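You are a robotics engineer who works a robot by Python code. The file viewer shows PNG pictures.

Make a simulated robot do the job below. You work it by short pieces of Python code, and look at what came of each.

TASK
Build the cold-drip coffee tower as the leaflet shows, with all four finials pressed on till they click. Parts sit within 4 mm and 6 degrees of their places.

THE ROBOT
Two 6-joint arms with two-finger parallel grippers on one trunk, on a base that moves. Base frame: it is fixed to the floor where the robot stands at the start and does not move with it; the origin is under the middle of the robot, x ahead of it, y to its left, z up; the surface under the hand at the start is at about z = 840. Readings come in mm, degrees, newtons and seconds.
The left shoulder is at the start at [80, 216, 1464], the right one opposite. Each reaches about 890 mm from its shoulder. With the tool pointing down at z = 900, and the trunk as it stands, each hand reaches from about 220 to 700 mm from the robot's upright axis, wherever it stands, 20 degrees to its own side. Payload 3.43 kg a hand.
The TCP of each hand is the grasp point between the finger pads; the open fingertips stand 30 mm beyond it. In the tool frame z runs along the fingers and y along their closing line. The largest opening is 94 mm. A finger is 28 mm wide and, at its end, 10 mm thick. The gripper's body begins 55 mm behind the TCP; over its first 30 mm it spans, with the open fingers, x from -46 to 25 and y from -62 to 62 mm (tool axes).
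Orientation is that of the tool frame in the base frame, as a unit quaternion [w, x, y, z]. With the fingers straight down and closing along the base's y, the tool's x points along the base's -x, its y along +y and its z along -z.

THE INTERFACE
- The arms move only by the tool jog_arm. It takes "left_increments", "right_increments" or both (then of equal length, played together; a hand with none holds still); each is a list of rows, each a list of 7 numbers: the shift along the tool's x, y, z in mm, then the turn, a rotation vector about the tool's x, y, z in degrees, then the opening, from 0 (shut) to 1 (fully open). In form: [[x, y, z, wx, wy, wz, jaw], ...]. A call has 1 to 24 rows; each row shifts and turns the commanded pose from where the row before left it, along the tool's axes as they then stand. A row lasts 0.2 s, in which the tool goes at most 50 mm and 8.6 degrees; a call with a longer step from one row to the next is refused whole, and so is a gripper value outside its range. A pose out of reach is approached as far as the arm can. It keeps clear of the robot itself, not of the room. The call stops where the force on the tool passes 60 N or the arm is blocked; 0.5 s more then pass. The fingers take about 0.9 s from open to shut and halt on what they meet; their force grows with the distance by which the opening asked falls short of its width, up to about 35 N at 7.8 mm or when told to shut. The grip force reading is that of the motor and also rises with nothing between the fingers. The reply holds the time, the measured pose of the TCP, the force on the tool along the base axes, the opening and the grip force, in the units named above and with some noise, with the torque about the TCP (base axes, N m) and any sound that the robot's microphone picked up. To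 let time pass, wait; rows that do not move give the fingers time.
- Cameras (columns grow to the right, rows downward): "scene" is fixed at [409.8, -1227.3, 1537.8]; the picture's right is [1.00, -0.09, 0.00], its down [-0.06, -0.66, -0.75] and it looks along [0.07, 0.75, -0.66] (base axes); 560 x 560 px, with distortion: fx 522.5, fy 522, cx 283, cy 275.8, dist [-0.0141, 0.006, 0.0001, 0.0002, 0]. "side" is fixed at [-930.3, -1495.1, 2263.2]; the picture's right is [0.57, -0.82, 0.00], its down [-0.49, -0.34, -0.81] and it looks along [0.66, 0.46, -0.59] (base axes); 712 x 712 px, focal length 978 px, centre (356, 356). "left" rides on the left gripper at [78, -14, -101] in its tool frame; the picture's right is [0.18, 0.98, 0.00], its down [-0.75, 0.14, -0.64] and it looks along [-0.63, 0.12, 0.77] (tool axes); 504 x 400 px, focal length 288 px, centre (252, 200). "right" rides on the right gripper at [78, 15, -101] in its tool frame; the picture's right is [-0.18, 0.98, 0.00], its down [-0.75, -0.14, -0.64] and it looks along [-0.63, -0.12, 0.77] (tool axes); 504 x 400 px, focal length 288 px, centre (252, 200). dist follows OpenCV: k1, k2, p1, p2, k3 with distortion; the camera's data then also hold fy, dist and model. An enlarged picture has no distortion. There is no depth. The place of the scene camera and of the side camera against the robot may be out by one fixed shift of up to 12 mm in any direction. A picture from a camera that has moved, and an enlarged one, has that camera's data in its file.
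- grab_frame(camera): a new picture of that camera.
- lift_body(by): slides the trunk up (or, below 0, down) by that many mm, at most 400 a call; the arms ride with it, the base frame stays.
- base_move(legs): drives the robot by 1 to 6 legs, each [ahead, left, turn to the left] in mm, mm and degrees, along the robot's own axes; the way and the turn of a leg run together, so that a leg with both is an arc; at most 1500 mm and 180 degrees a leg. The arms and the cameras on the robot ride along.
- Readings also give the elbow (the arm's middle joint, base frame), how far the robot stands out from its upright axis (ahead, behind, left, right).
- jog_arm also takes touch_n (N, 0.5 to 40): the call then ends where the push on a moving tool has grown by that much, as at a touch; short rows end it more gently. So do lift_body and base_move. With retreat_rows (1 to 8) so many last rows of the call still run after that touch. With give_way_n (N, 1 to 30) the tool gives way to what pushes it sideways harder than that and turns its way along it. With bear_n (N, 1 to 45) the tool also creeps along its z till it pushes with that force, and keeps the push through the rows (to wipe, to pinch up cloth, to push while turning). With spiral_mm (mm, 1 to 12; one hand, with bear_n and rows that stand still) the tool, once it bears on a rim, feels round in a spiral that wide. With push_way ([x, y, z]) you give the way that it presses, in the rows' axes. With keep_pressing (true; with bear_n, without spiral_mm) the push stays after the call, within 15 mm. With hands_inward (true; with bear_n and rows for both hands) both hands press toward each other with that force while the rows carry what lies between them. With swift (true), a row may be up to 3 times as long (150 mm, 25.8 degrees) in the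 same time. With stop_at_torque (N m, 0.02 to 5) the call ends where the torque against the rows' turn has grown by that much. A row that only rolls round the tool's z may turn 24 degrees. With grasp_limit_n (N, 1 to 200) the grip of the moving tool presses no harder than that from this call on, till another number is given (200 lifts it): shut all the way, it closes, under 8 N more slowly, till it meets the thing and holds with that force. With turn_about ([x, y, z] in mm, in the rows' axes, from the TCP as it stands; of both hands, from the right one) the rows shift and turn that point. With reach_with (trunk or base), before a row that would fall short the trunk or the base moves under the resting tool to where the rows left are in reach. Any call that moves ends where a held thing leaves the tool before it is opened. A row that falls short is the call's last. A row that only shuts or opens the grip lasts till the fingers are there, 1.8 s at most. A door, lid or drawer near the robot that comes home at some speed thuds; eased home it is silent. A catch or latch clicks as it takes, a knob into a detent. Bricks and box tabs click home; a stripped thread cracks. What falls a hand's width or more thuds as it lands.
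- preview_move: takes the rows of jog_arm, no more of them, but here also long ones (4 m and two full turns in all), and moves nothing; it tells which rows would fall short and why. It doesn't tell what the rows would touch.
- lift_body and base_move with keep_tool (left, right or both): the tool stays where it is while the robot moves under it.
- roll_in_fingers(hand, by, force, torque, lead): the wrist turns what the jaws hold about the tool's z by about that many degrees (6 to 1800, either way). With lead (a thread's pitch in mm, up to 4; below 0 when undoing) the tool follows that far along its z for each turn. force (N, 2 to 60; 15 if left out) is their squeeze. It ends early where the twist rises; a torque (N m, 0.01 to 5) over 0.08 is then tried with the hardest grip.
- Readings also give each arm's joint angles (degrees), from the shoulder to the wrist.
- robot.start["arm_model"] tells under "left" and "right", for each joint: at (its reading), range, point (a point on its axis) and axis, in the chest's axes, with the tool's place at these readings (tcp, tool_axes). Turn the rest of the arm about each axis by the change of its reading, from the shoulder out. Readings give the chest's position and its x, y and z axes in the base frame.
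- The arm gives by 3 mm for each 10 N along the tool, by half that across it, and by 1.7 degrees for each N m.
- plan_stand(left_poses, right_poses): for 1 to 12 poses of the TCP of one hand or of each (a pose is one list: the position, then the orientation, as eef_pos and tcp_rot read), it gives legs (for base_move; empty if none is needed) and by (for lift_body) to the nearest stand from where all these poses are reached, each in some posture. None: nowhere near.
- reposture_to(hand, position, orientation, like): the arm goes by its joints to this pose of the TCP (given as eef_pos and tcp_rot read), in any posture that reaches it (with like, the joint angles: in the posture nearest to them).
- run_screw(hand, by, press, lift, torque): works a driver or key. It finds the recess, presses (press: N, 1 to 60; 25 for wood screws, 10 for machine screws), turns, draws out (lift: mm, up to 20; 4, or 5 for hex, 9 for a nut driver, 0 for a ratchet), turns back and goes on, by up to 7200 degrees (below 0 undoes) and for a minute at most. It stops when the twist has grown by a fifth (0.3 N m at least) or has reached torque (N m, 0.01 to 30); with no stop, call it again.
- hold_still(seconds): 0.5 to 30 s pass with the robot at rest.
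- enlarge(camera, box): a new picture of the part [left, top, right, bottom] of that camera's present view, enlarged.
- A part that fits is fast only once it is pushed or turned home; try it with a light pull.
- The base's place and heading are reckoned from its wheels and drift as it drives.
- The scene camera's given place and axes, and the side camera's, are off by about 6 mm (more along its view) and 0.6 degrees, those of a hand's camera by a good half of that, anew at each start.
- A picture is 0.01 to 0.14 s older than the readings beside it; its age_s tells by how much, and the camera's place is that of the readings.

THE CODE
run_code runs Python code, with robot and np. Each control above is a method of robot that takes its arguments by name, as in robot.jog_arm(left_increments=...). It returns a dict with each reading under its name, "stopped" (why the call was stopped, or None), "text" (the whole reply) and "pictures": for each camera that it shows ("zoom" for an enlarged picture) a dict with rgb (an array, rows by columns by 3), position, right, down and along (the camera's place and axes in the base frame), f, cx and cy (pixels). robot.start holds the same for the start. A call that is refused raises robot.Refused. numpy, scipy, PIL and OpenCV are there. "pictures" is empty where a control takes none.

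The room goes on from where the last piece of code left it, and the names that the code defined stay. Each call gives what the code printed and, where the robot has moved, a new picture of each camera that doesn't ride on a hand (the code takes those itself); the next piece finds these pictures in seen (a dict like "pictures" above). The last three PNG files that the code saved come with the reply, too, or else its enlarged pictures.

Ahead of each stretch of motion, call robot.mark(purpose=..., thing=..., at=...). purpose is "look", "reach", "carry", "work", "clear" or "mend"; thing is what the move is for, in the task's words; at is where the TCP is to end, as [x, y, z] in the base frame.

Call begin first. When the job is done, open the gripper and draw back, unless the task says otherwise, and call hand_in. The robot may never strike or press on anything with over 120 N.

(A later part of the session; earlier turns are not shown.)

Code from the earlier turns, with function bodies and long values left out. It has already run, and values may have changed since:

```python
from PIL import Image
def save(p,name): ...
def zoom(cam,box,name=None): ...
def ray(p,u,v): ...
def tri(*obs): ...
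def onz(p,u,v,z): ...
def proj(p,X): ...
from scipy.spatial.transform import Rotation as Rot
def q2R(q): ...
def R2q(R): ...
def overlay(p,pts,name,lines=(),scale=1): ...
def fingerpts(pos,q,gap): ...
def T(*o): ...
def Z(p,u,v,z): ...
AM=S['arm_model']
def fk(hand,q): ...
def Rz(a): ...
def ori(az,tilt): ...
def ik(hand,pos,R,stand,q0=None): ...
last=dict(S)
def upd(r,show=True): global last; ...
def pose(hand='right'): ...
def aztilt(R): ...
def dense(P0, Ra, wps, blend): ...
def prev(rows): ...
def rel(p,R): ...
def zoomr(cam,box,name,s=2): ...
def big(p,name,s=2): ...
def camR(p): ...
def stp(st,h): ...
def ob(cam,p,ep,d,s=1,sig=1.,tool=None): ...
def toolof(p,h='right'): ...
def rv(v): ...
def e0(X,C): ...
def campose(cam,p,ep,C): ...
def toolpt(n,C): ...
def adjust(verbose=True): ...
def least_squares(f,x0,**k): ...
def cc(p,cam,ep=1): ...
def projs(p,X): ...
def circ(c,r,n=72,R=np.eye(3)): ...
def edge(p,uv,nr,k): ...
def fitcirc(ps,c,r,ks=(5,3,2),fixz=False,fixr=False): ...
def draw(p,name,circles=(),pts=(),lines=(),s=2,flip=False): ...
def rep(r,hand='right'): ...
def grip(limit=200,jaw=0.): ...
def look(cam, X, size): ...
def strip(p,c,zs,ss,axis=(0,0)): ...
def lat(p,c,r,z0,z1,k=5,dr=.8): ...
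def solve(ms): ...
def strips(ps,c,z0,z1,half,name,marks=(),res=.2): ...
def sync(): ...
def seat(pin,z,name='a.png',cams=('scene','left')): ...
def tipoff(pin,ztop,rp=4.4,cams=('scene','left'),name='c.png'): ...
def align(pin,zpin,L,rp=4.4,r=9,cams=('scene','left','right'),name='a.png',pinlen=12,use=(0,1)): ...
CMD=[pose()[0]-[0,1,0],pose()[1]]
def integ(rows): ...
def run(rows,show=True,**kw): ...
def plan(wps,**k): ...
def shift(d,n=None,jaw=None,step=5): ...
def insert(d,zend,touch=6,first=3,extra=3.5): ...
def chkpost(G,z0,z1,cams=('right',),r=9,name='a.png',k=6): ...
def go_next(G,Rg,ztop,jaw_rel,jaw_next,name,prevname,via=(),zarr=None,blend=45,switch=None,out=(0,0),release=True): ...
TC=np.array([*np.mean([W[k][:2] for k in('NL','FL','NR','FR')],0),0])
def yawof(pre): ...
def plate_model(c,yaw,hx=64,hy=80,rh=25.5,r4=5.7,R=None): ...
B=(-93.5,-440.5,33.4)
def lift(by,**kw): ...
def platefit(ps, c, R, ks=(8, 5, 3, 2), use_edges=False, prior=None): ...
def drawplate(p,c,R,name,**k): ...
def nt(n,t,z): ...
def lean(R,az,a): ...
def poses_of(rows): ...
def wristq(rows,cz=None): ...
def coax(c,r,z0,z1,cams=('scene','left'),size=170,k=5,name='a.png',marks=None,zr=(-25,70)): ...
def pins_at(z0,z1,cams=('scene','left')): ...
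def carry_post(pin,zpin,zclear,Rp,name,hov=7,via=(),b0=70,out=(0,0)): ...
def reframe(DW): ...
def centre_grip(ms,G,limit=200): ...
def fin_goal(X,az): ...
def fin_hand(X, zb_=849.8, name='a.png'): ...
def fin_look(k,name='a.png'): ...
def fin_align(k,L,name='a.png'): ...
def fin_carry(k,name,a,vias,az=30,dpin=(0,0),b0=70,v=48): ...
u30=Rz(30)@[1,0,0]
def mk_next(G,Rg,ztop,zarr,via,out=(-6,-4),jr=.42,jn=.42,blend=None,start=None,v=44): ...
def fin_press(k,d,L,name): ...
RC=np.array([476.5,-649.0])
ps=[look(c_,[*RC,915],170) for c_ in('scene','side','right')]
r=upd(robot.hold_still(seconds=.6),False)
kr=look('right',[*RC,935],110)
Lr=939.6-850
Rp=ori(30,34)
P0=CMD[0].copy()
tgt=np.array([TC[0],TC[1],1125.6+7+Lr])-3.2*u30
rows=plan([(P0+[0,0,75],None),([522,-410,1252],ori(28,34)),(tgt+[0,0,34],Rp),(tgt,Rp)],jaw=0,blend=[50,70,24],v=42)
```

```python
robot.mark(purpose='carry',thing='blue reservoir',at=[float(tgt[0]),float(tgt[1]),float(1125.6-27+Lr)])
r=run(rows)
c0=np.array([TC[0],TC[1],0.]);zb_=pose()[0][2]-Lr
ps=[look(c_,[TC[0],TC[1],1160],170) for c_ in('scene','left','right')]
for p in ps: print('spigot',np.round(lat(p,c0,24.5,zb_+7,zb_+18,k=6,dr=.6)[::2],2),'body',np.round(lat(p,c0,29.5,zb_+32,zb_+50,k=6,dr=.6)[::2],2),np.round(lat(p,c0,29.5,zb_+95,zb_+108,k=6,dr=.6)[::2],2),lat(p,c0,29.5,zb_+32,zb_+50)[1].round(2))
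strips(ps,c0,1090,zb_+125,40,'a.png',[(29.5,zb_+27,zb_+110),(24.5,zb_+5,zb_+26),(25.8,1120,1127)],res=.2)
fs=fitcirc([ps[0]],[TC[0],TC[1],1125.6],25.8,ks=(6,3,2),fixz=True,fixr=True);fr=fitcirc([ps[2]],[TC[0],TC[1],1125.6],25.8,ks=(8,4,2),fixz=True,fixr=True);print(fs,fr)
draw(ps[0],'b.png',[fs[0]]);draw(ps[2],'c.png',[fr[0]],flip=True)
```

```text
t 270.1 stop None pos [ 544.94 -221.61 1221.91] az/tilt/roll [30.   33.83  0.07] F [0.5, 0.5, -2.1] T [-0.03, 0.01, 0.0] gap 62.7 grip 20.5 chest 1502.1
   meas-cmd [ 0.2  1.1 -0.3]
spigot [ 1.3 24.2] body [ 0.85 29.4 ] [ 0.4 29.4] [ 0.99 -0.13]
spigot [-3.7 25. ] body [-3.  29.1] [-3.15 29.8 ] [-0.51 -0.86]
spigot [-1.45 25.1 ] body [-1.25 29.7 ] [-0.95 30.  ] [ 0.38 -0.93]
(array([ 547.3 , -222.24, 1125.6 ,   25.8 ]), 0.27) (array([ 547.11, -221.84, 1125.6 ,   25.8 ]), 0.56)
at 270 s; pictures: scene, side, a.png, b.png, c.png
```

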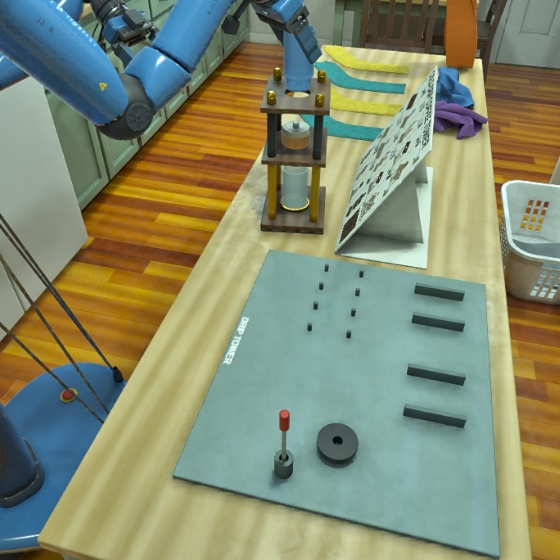

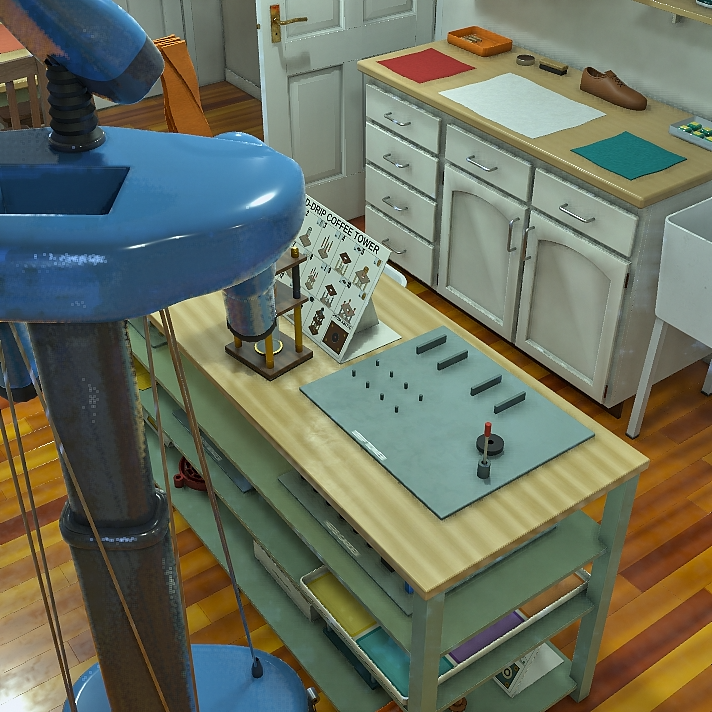

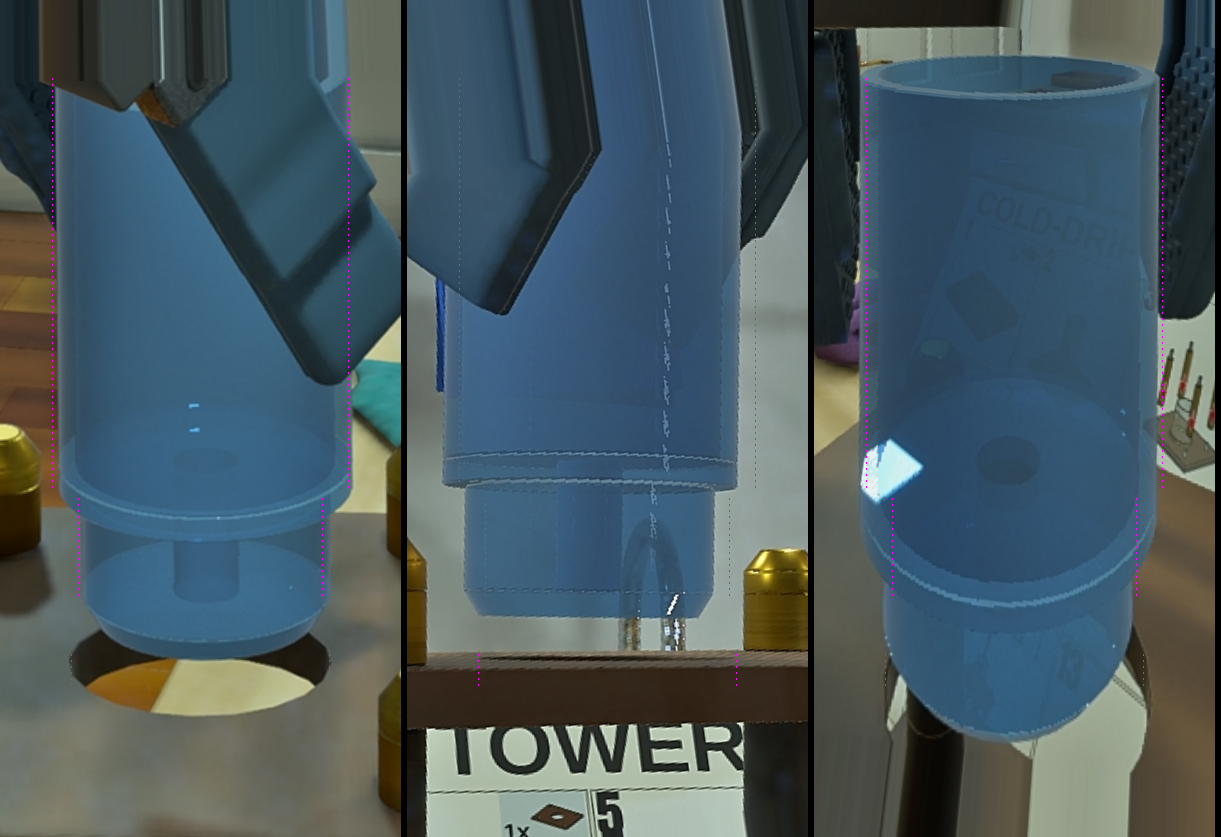

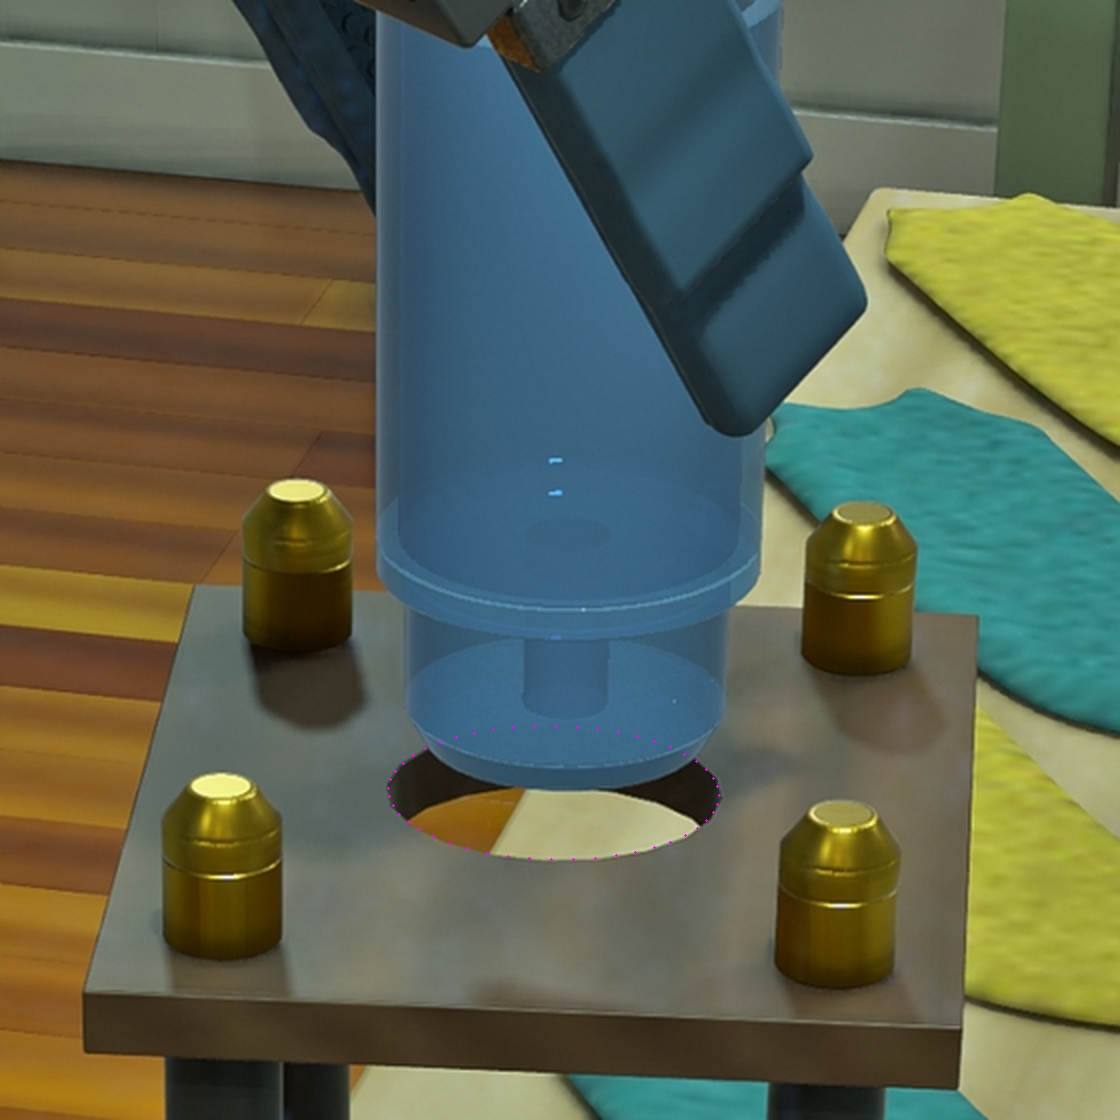

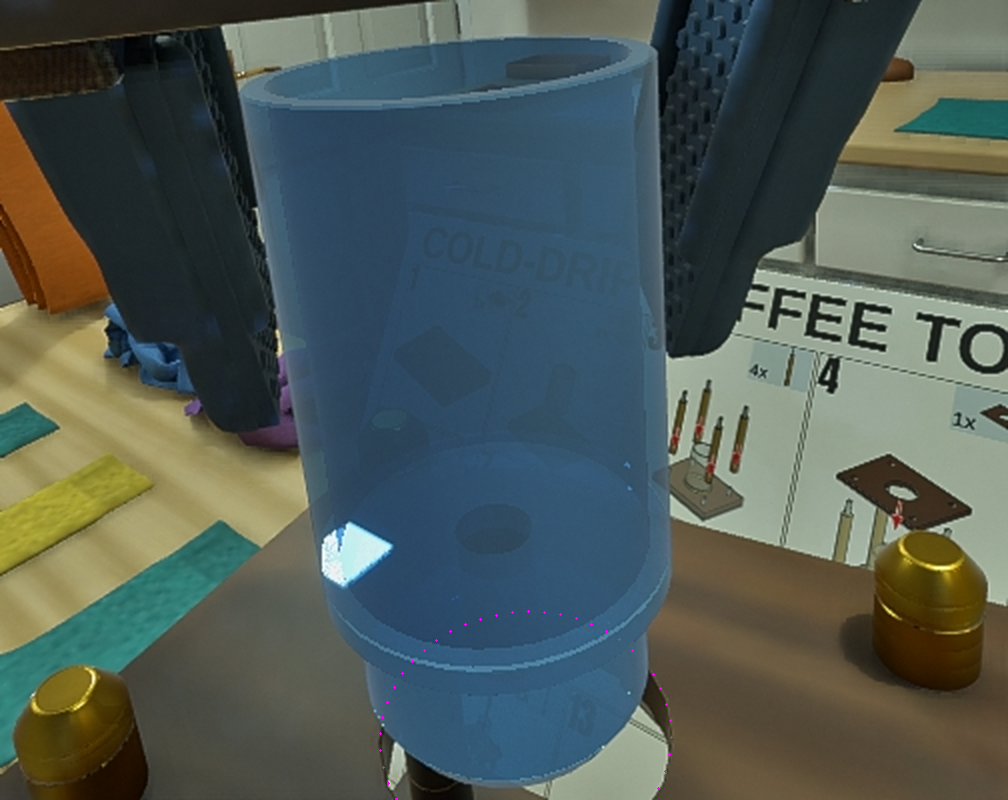

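```python
d,e=solve([(1.5,np.array([.99,-.13])),(-3.7,np.array([-.51,-.86])),(-2.05,np.array([.38,-.93]))]);print(d,e)
r=insert(d,1125.6-26+Lr,touch=5,first=4,extra=2.5)
zb_=pose()[0][2]-Lr;print('bottom',zb_)
ps=[look(c_,[TC[0],TC[1],1150],170) for c_ in('scene','left','right')]
strips(ps,c0,1085,1220,40,'a.png',[(29.5,1125.6,1209.6),(24.5,1100,1112)],res=.2)
```

```text
[1.97 3.07] [ 0.05  0.05 -0.06]
t 272.4 stop None pos [ 542.93 -225.83 1188.43] az/tilt/roll [30.01 33.92  0.  ] F [-0.3, 0.6, 0.4] T [0.01, 0.04, 0.05] gap 62.7 grip 20.4 chest 1502.1
   meas-cmd [ 0.1 -0.4  1.5]
bottom 1098.83
at 272 s; pictures: scene, side, a.png
```

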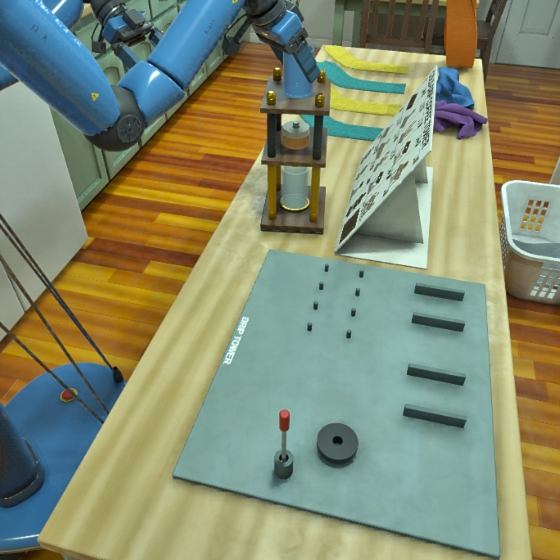

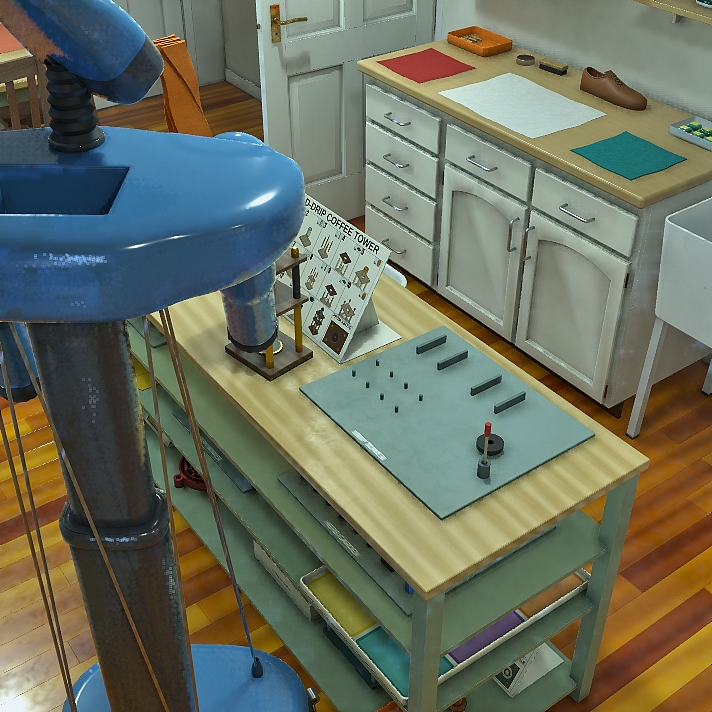

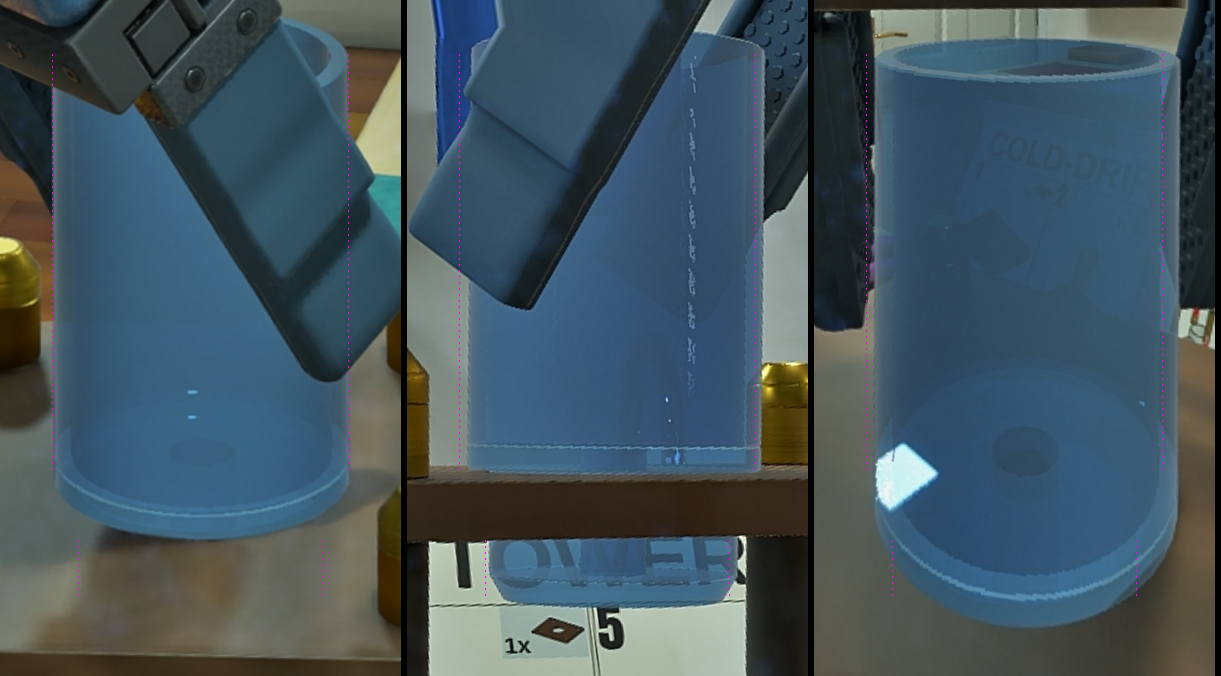

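```python
X=np.array([459.2,-863.7,925.]);ps=[look(c_,X,200) for c_ in('scene','side')]
strips(ps,X,825,1005,22,'a.png',[(6.7,962,990),(3,900,955),(12,850,885)],res=.18)
for p in ps: print([np.round(lat(p,X,r_,a,b,k=4,dr=dr)[::2],2) for r_,a,b,dr in((6.7,968,982,1.5),(3,905,945,1),(12,858,872,2))],lat(p,X,3,905,945)[1].round(2))
X2=np.array([539.8,-836.7,862]);p2=[look(c_,X2,110) for c_ in('scene','side')]
f=fitcirc(p2,[539.8,-836.7,870.5],29.5,ks=(8,4,2));print('lid',f);LID=f[0]
fh=fitcirc(p2,LID[:3],8,ks=(8,4,2));print('lid hole',fh)
strips(p2,LID[:3],810,910,40,'b.png',[(29.5,858,870)],res=.15)
draw(p2[1],'c.png',[LID,fh[0]])
```

```text
[array([-0. ,  6.5]), array([0.1, 2.9]), array([ 0.3, 13. ])] [ 0.99 -0.11]
[array([0.75, 6.4 ]), array([1. , 3.1]), array([ 1.2, 13. ])] [ 0.42 -0.91]
lid (array([ 539.49, -836.84,  869.93,   29.2 ]), 0.43)
lid hole (array([ 539.42, -836.94,  869.98,    7.47]), 0.24)
at 272 s; pictures: a.png, b.png, c.png
```

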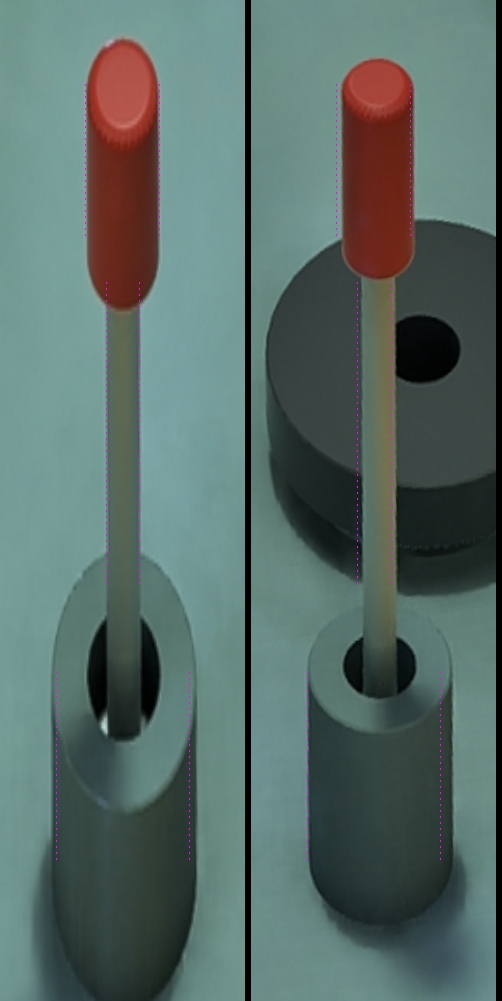

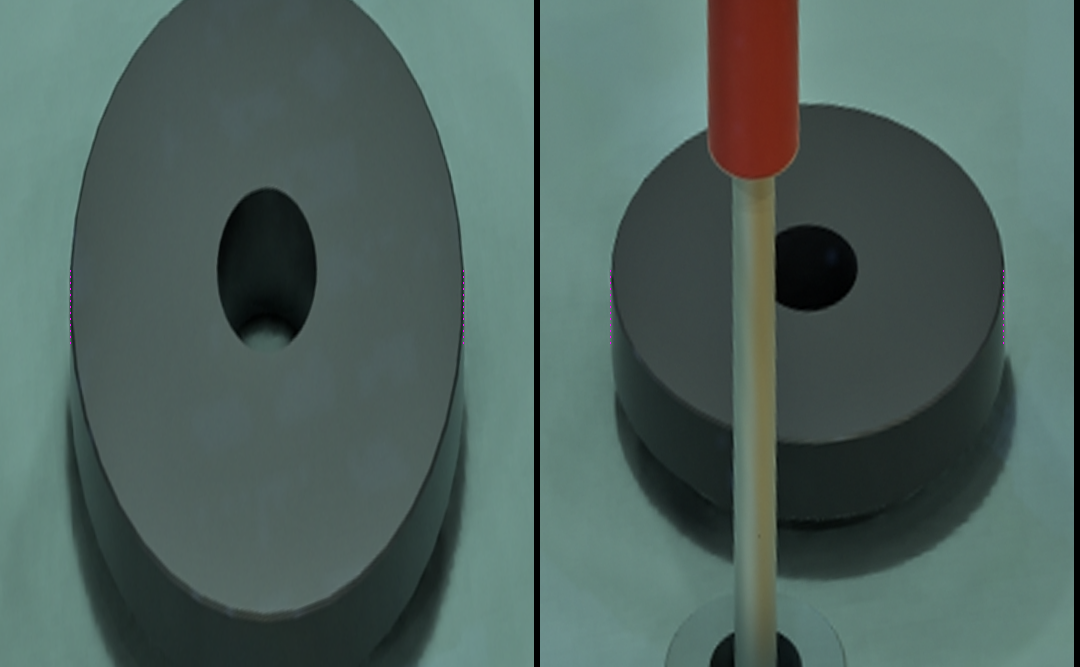

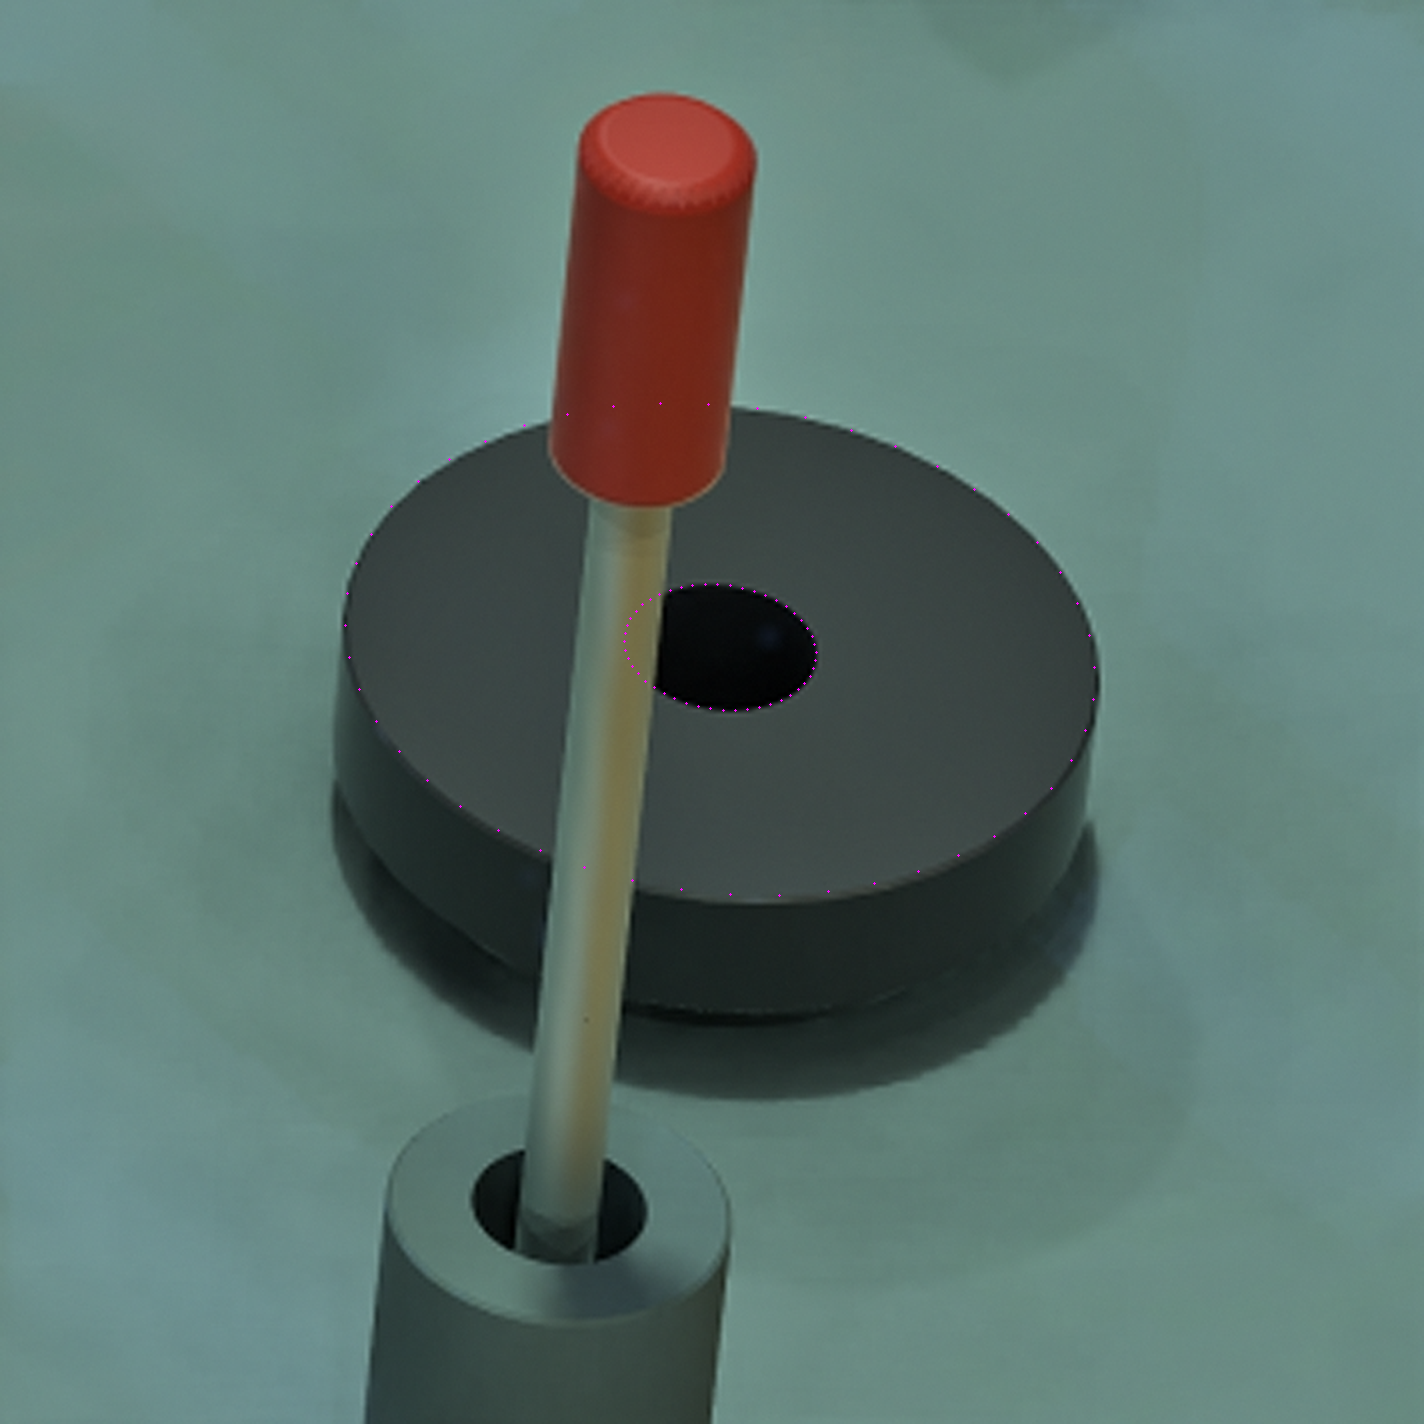

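```python
ROD=np.array([459.1,-864.6,990.])
print(last['right_elbow'],last['right_joint angles'],AM['right']['range'])
for t in(42,46,50):
    print('--- tilt',t)
    for name,Pq,az in(('pick',[455,-864,993],-10),('pick',[455,-864,993],10),('mid',[560,-560,1250],10),('mid2',[570,-420,1350],22),('near',[555,-320,1368],30),('hover',[540,-226,1368],36),('seat',[540,-226,1247],36)):
        print(name,az,ik('right',np.array(Pq,float),ori(az,t),(*B,1502)))
```

```text
[234.3, -457.5, 1190.6] [-6.1, 25.3, 0.0, 103.3, -5.2, -94.9, 7.4] [[-107.0, 107.0], [-66.0, 124.0], [0.0, 0.0], [2.0, 147.0], [-164.0, 164.0], [-115.0, 115.0], [-172.0, 172.0]]
--- tilt 42
pick -10 (array([ 83.,  -1.,   0.,  99.,  28., -66., -43.]), 0.0)
pick 10 (array([ 87.,   5.,   0.,  92.,  38., -78., -65.]), 0.0)
mid 10 (array([  35.,   14.,    0.,  132.,    8., -104.,   -6.]), 0.0)
mid2 22 (array([  17.,   31.,    0.,  129.,    4., -115.,   -2.]), 9.3)
near 30 (array([   5.,   36.,    0.,  123.,    1., -115.,   -1.]), 7.9)
hover 36 (array([  -5.,   40.,    0.,  114.,   -2., -113.,    1.]), 0.0)
seat 36 (array([ -5.,  26.,   0., 112.,  -2., -95.,   2.]), 0.0)
--- tilt 46
pick -10 (array([ 84.,  -3.,   0.,  99.,  32., -62., -47.]), 0.0)
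pick 10 (array([ 89.,   4.,   0.,  91.,  42., -76., -68.]), 0.0)
mid 10 (array([ 35.,  12.,   0., 133.,   8., -99.,  -7.]), 0.0)
mid2 22 (array([  17.,   30.,    0.,  130.,    4., -114.,   -2.]), 0.0)
near 30 (array([   5.,   35.,    0.,  125.,    1., -114.,   -1.]), 0.0)
hover 36 (array([  -5.,   38.,    0.,  117.,   -2., -109.,    1.]), 0.0)
seat 36 (array([ -5.,  23.,   0., 113.,  -2., -91.,   2.]), 0.0)
--- tilt 50
pick -10 (array([ 85.,  -4.,   0.,  98.,  36., -58., -51.]), 0.0)
pick 10 (array([ 90.,   3.,   0.,  90.,  47., -75., -72.]), 0.0)
mid 10 (array([ 35.,   9.,   0., 134.,   9., -94.,  -7.]), 0.0)
mid2 22 (array([  17.,   27.,    0.,  132.,    5., -109.,   -2.]), 0.0)
near 30 (array([   5.,   32.,    0.,  127.,    1., -109.,   -1.]), 0.0)
hover 36 (array([  -5.,   36.,    0.,  119.,   -2., -104.,    1.]), 0.0)
seat 36 (array([ -5.,  21.,   0., 115.,  -2., -86.,   2.]), 0.0)
at 272 s; pictures: none, as the robot has not moved
```

```python
azr=-12;Rg=ori(azr,48);ur=Rz(azr)@[1,0,0];G=np.array([ROD[0],ROD[1],991.5])-10*ur
H=G-28*ur+[0,0,42]
def mkrod():
    P0=CMD[0]
    rows=plan([([P0[0]-22,P0[1]-13,1268],None),([515,-430,1250],ori(18,41)),(H-15*ur+[0,25,45],Rg),(H,Rg)],jaw=.86,blend=[26,90,45],v=47)
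    for i,r_ in enumerate(rows): r_[6]=.86 if i<6 else .45
    return rows
rows=mkrod()
for p_,r_ in zip(poses_of(rows),rows): print(p_[0].round(0),r_[6])
print(wristq(rows));prev(rows)
```

```text
[ 541. -227. 1196.] 0.86
[ 535. -230. 1218.] 0.86
[ 525. -237. 1252.] 0.86
[ 520. -278. 1264.] 0.86
[ 518. -325. 1260.] 0.86
[ 516. -371. 1255.] 0.86
[ 512. -417. 1246.] 0.45
[ 505. -462. 1234.] 0.45
[ 495. -505. 1218.] 0.45
[ 483. -547. 1200.] 0.45
[ 472. -589. 1182.] 0.45
[ 461. -631. 1164.] 0.45
[ 449. -672. 1146.] 0.45
[ 438. -714. 1128.] 0.45
[ 427. -756. 1110.] 0.45
[ 416. -797. 1092.] 0.45
[ 413. -827. 1072.] 0.45
[ 416. -844. 1052.] 0.45
[ 420. -853. 1039.] 0.45
[ 422. -857. 1033.] 0.45
[(-96, 0.0), (-100, 0.0), (-105, 0.0), (-108, 0.0), (-108, 0.0), (-108, 0.0), (-106, 0.0), (-104, 0.0), (-100, 0.0), (-95, 0.0), (-90, 0.0), (-86, 0.0), (-82, 0.0), (-79, 0.0), (-76, 0.0), (-74, 0.0), (-71, 0.0), (-69, 0.0), (-67, 0.0), (-67, 0.0)]
20 rows: right hand would fall short: row 13, 14, 15, 16, 17, 18 (row 13: the arm would meet the robot's body; short by 14.0 mm and 1.0 degrees; another posture of the arm reaches the last pose; with reach_with the robot looks for a place from which the rows are in reach)
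at 272 s; pictures: scene, side
```

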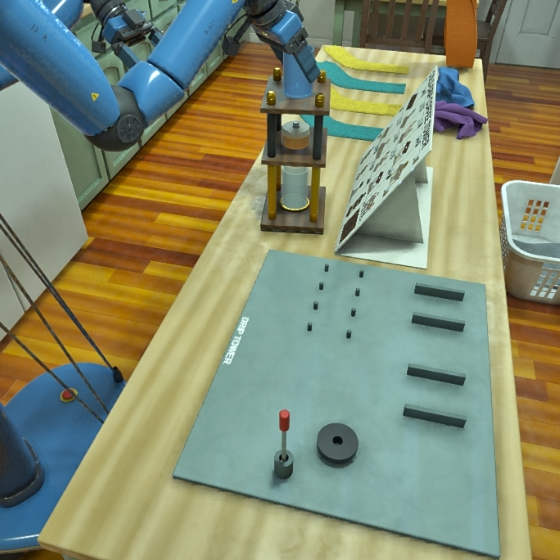

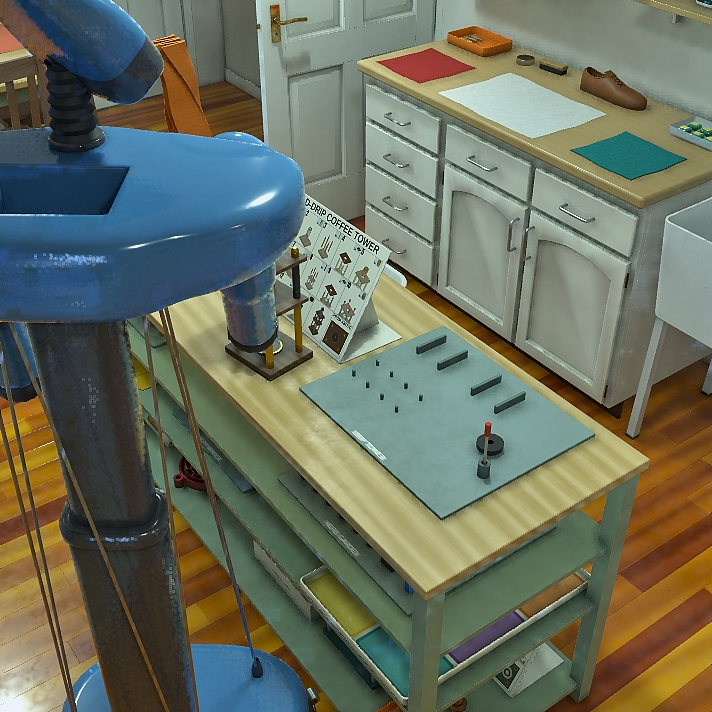

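```python
def mkrod(azr,t,bow=560,az1=22,t1=38):
    global Rg,ur,G,H
    Rg=ori(azr,t);ur=Rz(azr)@[1,0,0];G=np.array([ROD[0],ROD[1],991.5])-10*ur;H=G-14*ur+[0,0,46]
    P0=CMD[0]
    rows=plan([([P0[0]-12,P0[1]-10,1268],None),([bow,-520,1215],ori(az1,t1)),(H+[12,25,40],Rg),(H,Rg)],jaw=.86,blend=[26,110,45],v=47)
    for i,r_ in enumerate(rows): r_[6]=.86 if i<6 else .45
    return rows
for azr in(-30,-12,5,20,35):
    for t in(46,48):
        rows=mkrod(azr,t);print(azr,t,end=' ');prev(rows+plan([(G,Rg)],jaw=.45,v=48,start=poses_of(rows)[-1]))
```

```text
-30 46 24 rows: every row is in reach
-30 48 24 rows: every row is in reach
-12 46 25 rows: every row is in reach
-12 48 25 rows: every row is in reach
5 46 25 rows: every row is in reach
5 48 25 rows: every row is in reach
20 46 25 rows: every row is in reach
20 48 25 rows: every row is in reach
35 46 25 rows: every row is in reach
35 48 25 rows: every row is in reach
at 272 s; pictures: scene, side
```

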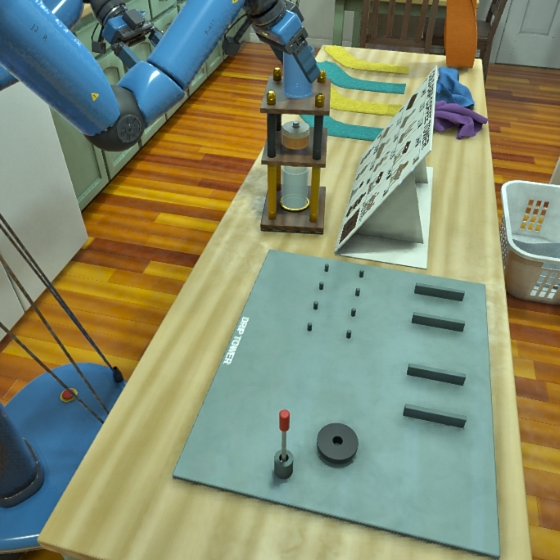

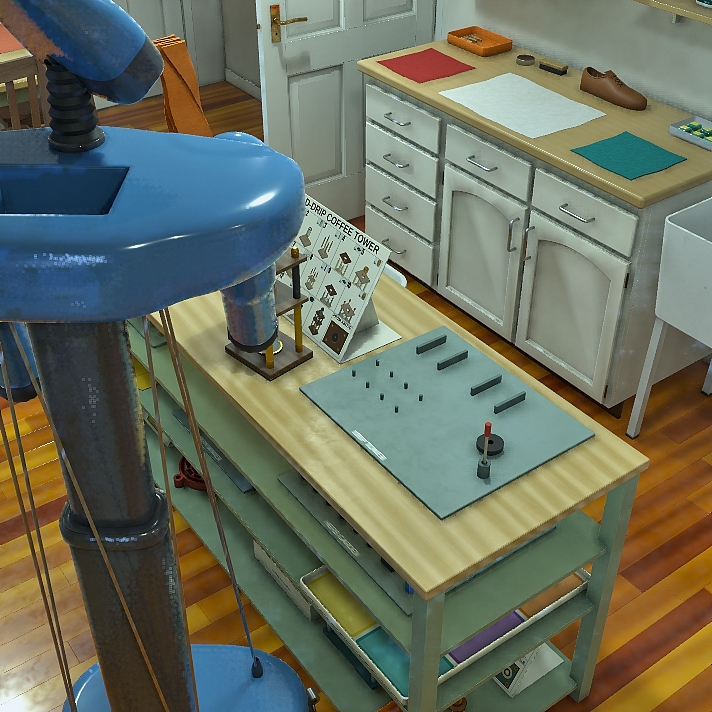

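```python
rows=mkrod(5,47);
def longrows(pl,start=None):
    P,R=start or (CMD[0],CMD[1]);o=[]
    for Q,Rq in pl:
        o.append([*map(float,R.T@(np.array(Q)-P)),*map(float,np.degrees(Rot.from_matrix(R.T@Rq).as_rotvec())),.5]);P,R=np.array(Q,float),Rq
    return o
po=poses_of(rows);u34=Rz(34)@[1,0,0];Rp=ori(34,47)
def back(start,Lq=141.5,bow=585):
    top=np.array([TC[0],TC[1],1209.6+16+Lq])-10*u34
    return plan([(start[0]+[0,0,85],None),([bow-15,-640,1215],ori(14,47)),([bow,-400,top[2]-8],ori(25,47)),(top,Rp)],jaw=0,blend=[35,110,90],v=47,start=start)
rb=back((G,Rg));print(len(rb))
P,R=G,Rg;pb=[]
for r_ in rb: P=P+R@np.array(r_[:3]);R=R@rv(r_[3:6]);pb.append((P,R))
print([p_[0].round(0).tolist() for p_ in pb])
chain=[po[3],po[9],po[14],po[-1],(G,Rg)]+pb[1:-3]+[pb[-1]]
prev(longrows(chain))
print([int(ik('right',p_[0],p_[1],(*B,1502))[0][5]) for p_ in pb])
```

```text
22
[[449.0, -865.0, 1000.0], [449.0, -865.0, 1021.0], [450.0, -864.0, 1056.0], [462.0, -842.0, 1091.0], [481.0, -807.0, 1112.0], [499.0, -772.0, 1134.0], [518.0, -737.0, 1156.0], [536.0, -701.0, 1177.0], [551.0, -665.0, 1200.0], [563.0, -627.0, 1222.0], [571.0, -589.0, 1245.0], [576.0, -551.0, 1269.0], [578.0, -512.0, 1292.0], [580.0, -473.0, 1315.0], [581.0, -432.0, 1336.0], [577.0, -390.0, 1351.0], [570.0, -346.0, 1360.0], [560.0, -305.0, 1364.0], [551.0, -272.0, 1365.0], [545.0, -248.0, 1366.0], [541.0, -233.0, 1367.0], [539.0, -227.0, 1367.0]]
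24 rows: every row is in reach
[-74, -77, -82, -86, -86, -87, -88, -90, -92, -95, -98, -101, -105, -108, -110, -111, -111, -110, -109, -109, -108, -108]
at 272 s; pictures: scene, side
```

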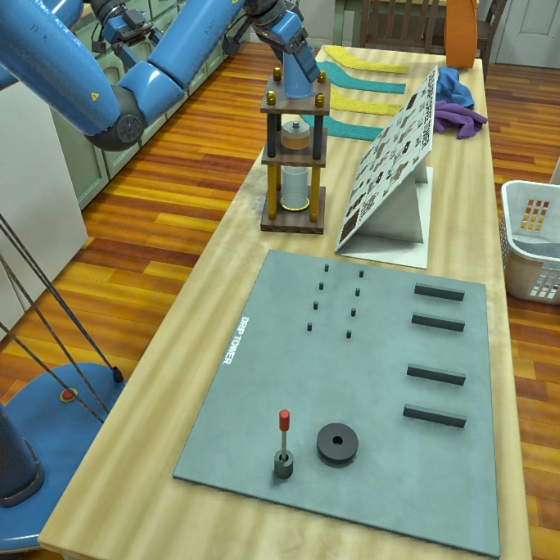

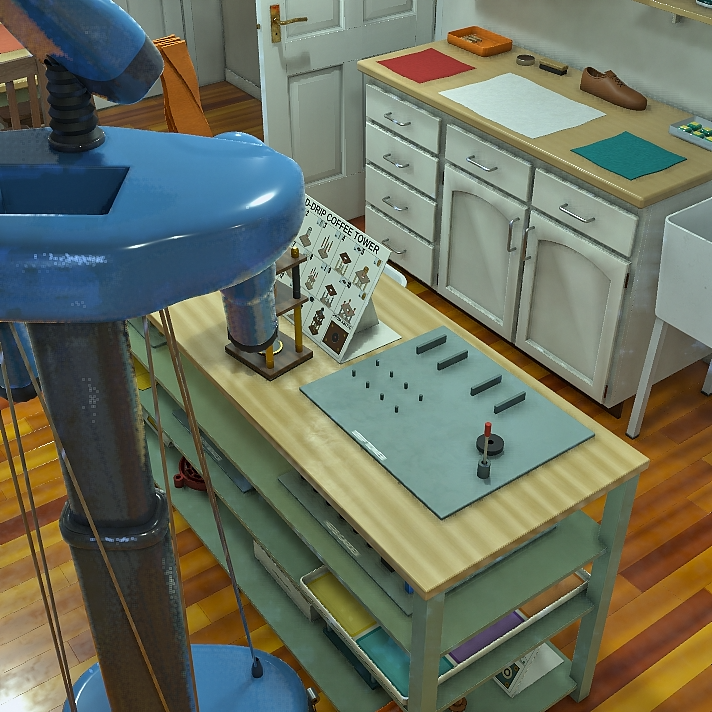

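```python
P0=pose()[0].copy()
robot.mark(purpose='clear',thing='blue reservoir',at=[float(P0[0]-14),float(P0[1]-8),1275.])
run([[0,0,0,0,0,0,.86]]);CMD[0][2]=pose()[0][2]
azr=5;Rg=ori(azr,47);ur=Rz(azr)@[1,0,0];G=np.array([ROD[0],ROD[1],991.5])-10*ur;H=G-14*ur+[0,0,46];P0=CMD[0]
rows=plan([([P0[0]-14,P0[1]-8,1278],None),([560,-520,1218],ori(22,38)),(H+[12,25,40],Rg),(H,Rg)],jaw=.86,blend=[24,110,45],v=47)
for i,r_ in enumerate(rows): r_[6]=.86 if i<7 else .45
print([p_[0].round(0).tolist() for p_ in poses_of(rows)[:6]])
if 'every row' in prev(rows):
    robot.mark(purpose='reach',thing='valve rod',at=[float(x) for x in G]);run(rows)
    ps=[look(c_,[ROD[0],ROD[1],965],150) for c_ in('scene','side','right')]
    for p in ps: print([np.round(lat(p,ROD,r_,a,b,k=6,dr=dr)[::2],2) for r_,a,b,dr in((6.5,966,982,.5),(3,915,945,.4))],lat(p,ROD,3,905,945)[1].round(2))
    strips(ps,ROD,900,1030,30,'a.png',[(6.5,960,990),(3,900,955)],res=.18)
    pt=[look(c_,[TC[0],TC[1],1160],170) for c_ in('scene','left')]
    strips(pt,c0,1085,1225,40,'b.png',[(29.5,1125.6,1209.6),(24.5,1100,1112)],res=.2)
    for p in pt: print('reservoir',[np.round(lat(p,c0,29.5,a,b,k=4,dr=.6)[::2],2) for a,b in((1152,1165),(1185,1200))],lat(p,c0,29.5,1152,1165)[1].round(2))
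```

```text
t 273.2 stop None pos [ 544.4  -226.02 1187.53] az/tilt/roll [30.02 33.76  0.09] F [-0.3, 0.3, 1.1] T [0.0, 0.03, 0.02] gap 80.4 grip 0.0 chest 1501.8
   meas-cmd [ 1.5 -0.5  0.2]
[[542.0, -226.0, 1196.0], [539.0, -228.0, 1217.0], [533.0, -231.0, 1252.0], [532.0, -262.0, 1272.0], [537.0, -307.0, 1263.0], [542.0, -351.0, 1253.0]]
21 rows: every row is in reach
t 277.7 stop None pos [ 434.46 -868.2  1036.73] az/tilt/roll [ 5.24 47.17  0.04] F [0.1, -1.0, -1.2] T [0.04, 0.01, -0.01] gap 42.2 grip 0.1 chest 1501.8
   meas-cmd [-0.7 -1.5 -0.8]
[array([1.85, 6.6 ]), array([0.1, 2.9])] [ 0.99 -0.11]
[array([-0. ,  6.4]), array([0.15, 3.1 ])] [ 0.41 -0.91]
[array([1.75, 6.4 ]), array([1.65, 3.1 ])] [ 0. -1.]
reservoir [array([ 0.55, 29.5 ]), array([ 0.5, 29.5])] [ 0.99 -0.13]
reservoir [array([ 0.6, 29.4]), array([ 0.65, 29.4 ])] [-0.51 -0.86]
at 278 s; pictures: scene, side, a.png, b.png
```

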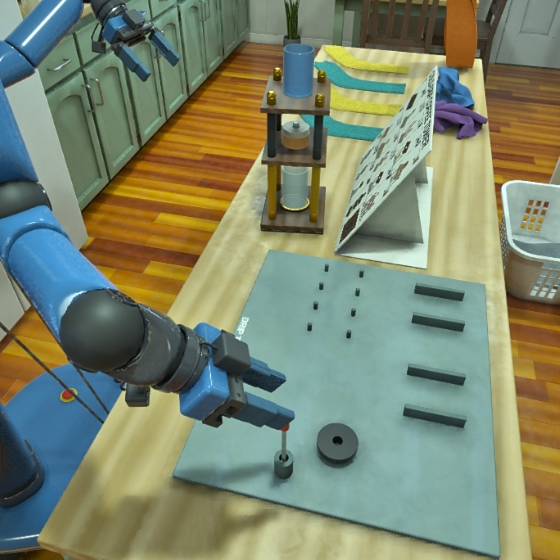

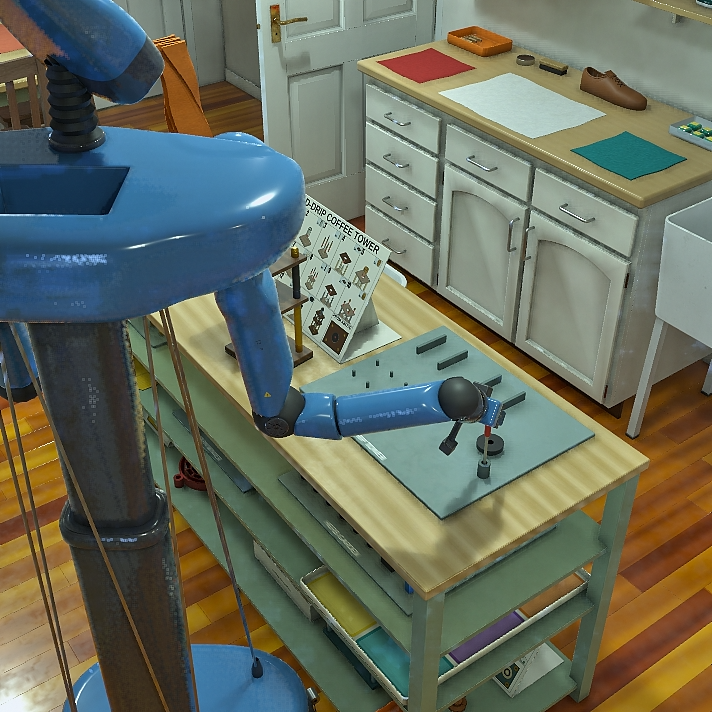

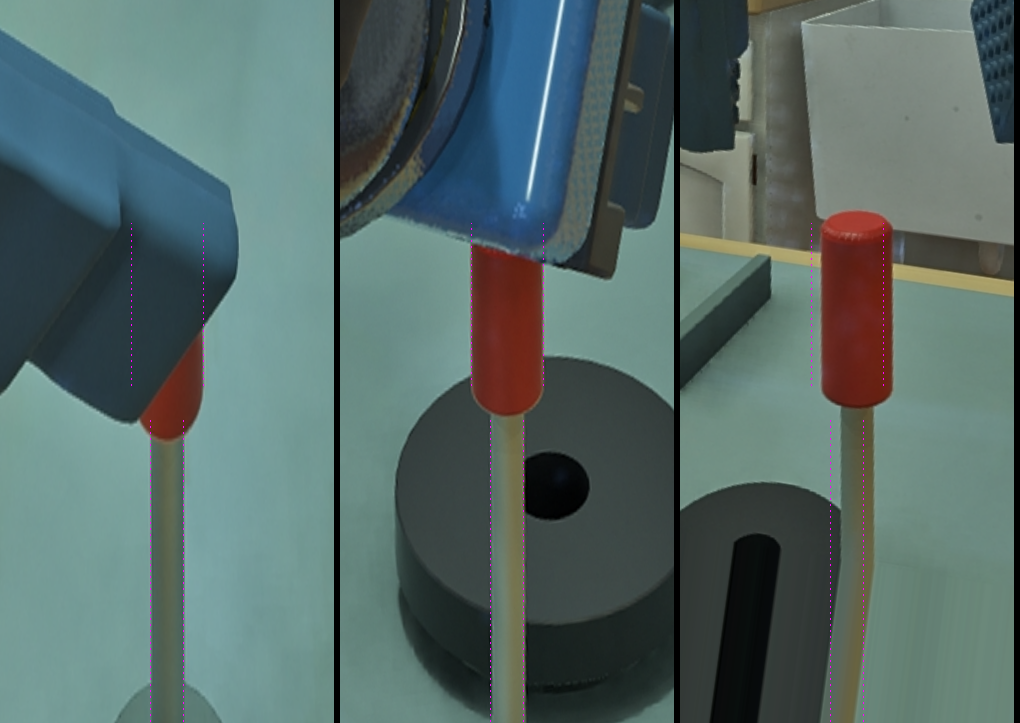

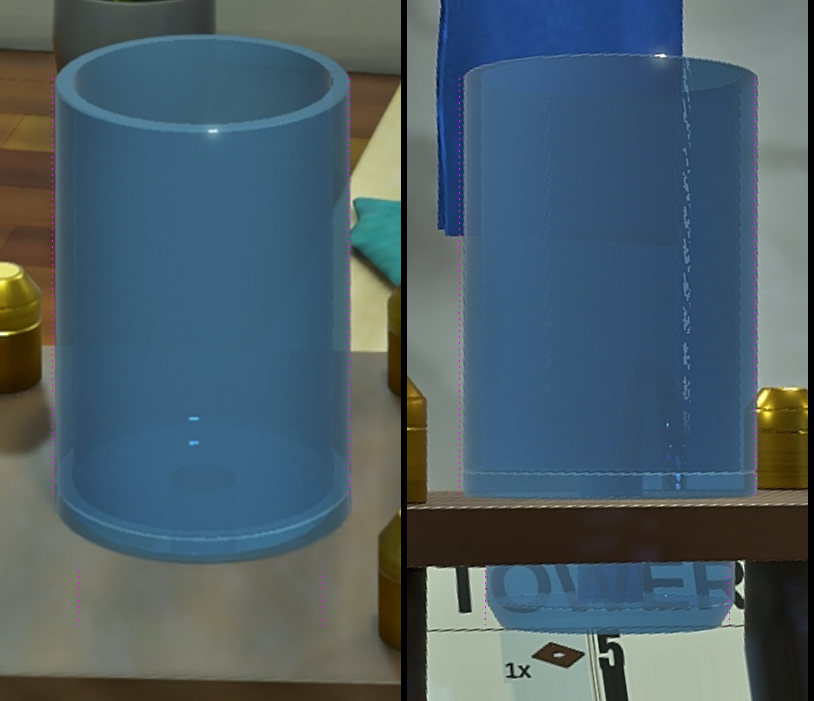

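```python
RC2=np.array([TC[0]+.4,TC[1]-.95,0.])
G=np.array([ROD[0],-865.7,991.5])-10*ur
rows=plan([(G,Rg)],jaw=.4,v=22);run(rows)
ps=[look(c_,[ROD[0],ROD[1],975],110) for c_ in('scene','side','right')]
m=lat(ps[2],ROD,6.5,966,982,k=6,dr=.5);P,R_=pose();X1=np.array([*(ROD[:2]+m[0]*m[1]),990]);print(m,'in hand',(Rz(-azr)@(X1-P)).round(2))
strips(ps,ROD,930,1015,30,'a.png',[(6.5,960,990),(3,900,955)],res=.15)
```

```text
t 278.8 stop None pos [ 448.35 -866.12  990.54] az/tilt/roll [ 4.95 47.11  0.1 ] F [0.0, -0.3, -0.6] T [0.02, 0.01, 0.0] gap 38.0 grip 0.0 chest 1501.8
   meas-cmd [-0.8  0.5 -1. ]
(np.float64(1.1999999999999744), array([-0.01756261, -0.99984577]), np.float64(6.399999999999999)) in hand [10.72 -0.62 -0.54]
at 279 s; pictures: scene, side, a.png
```

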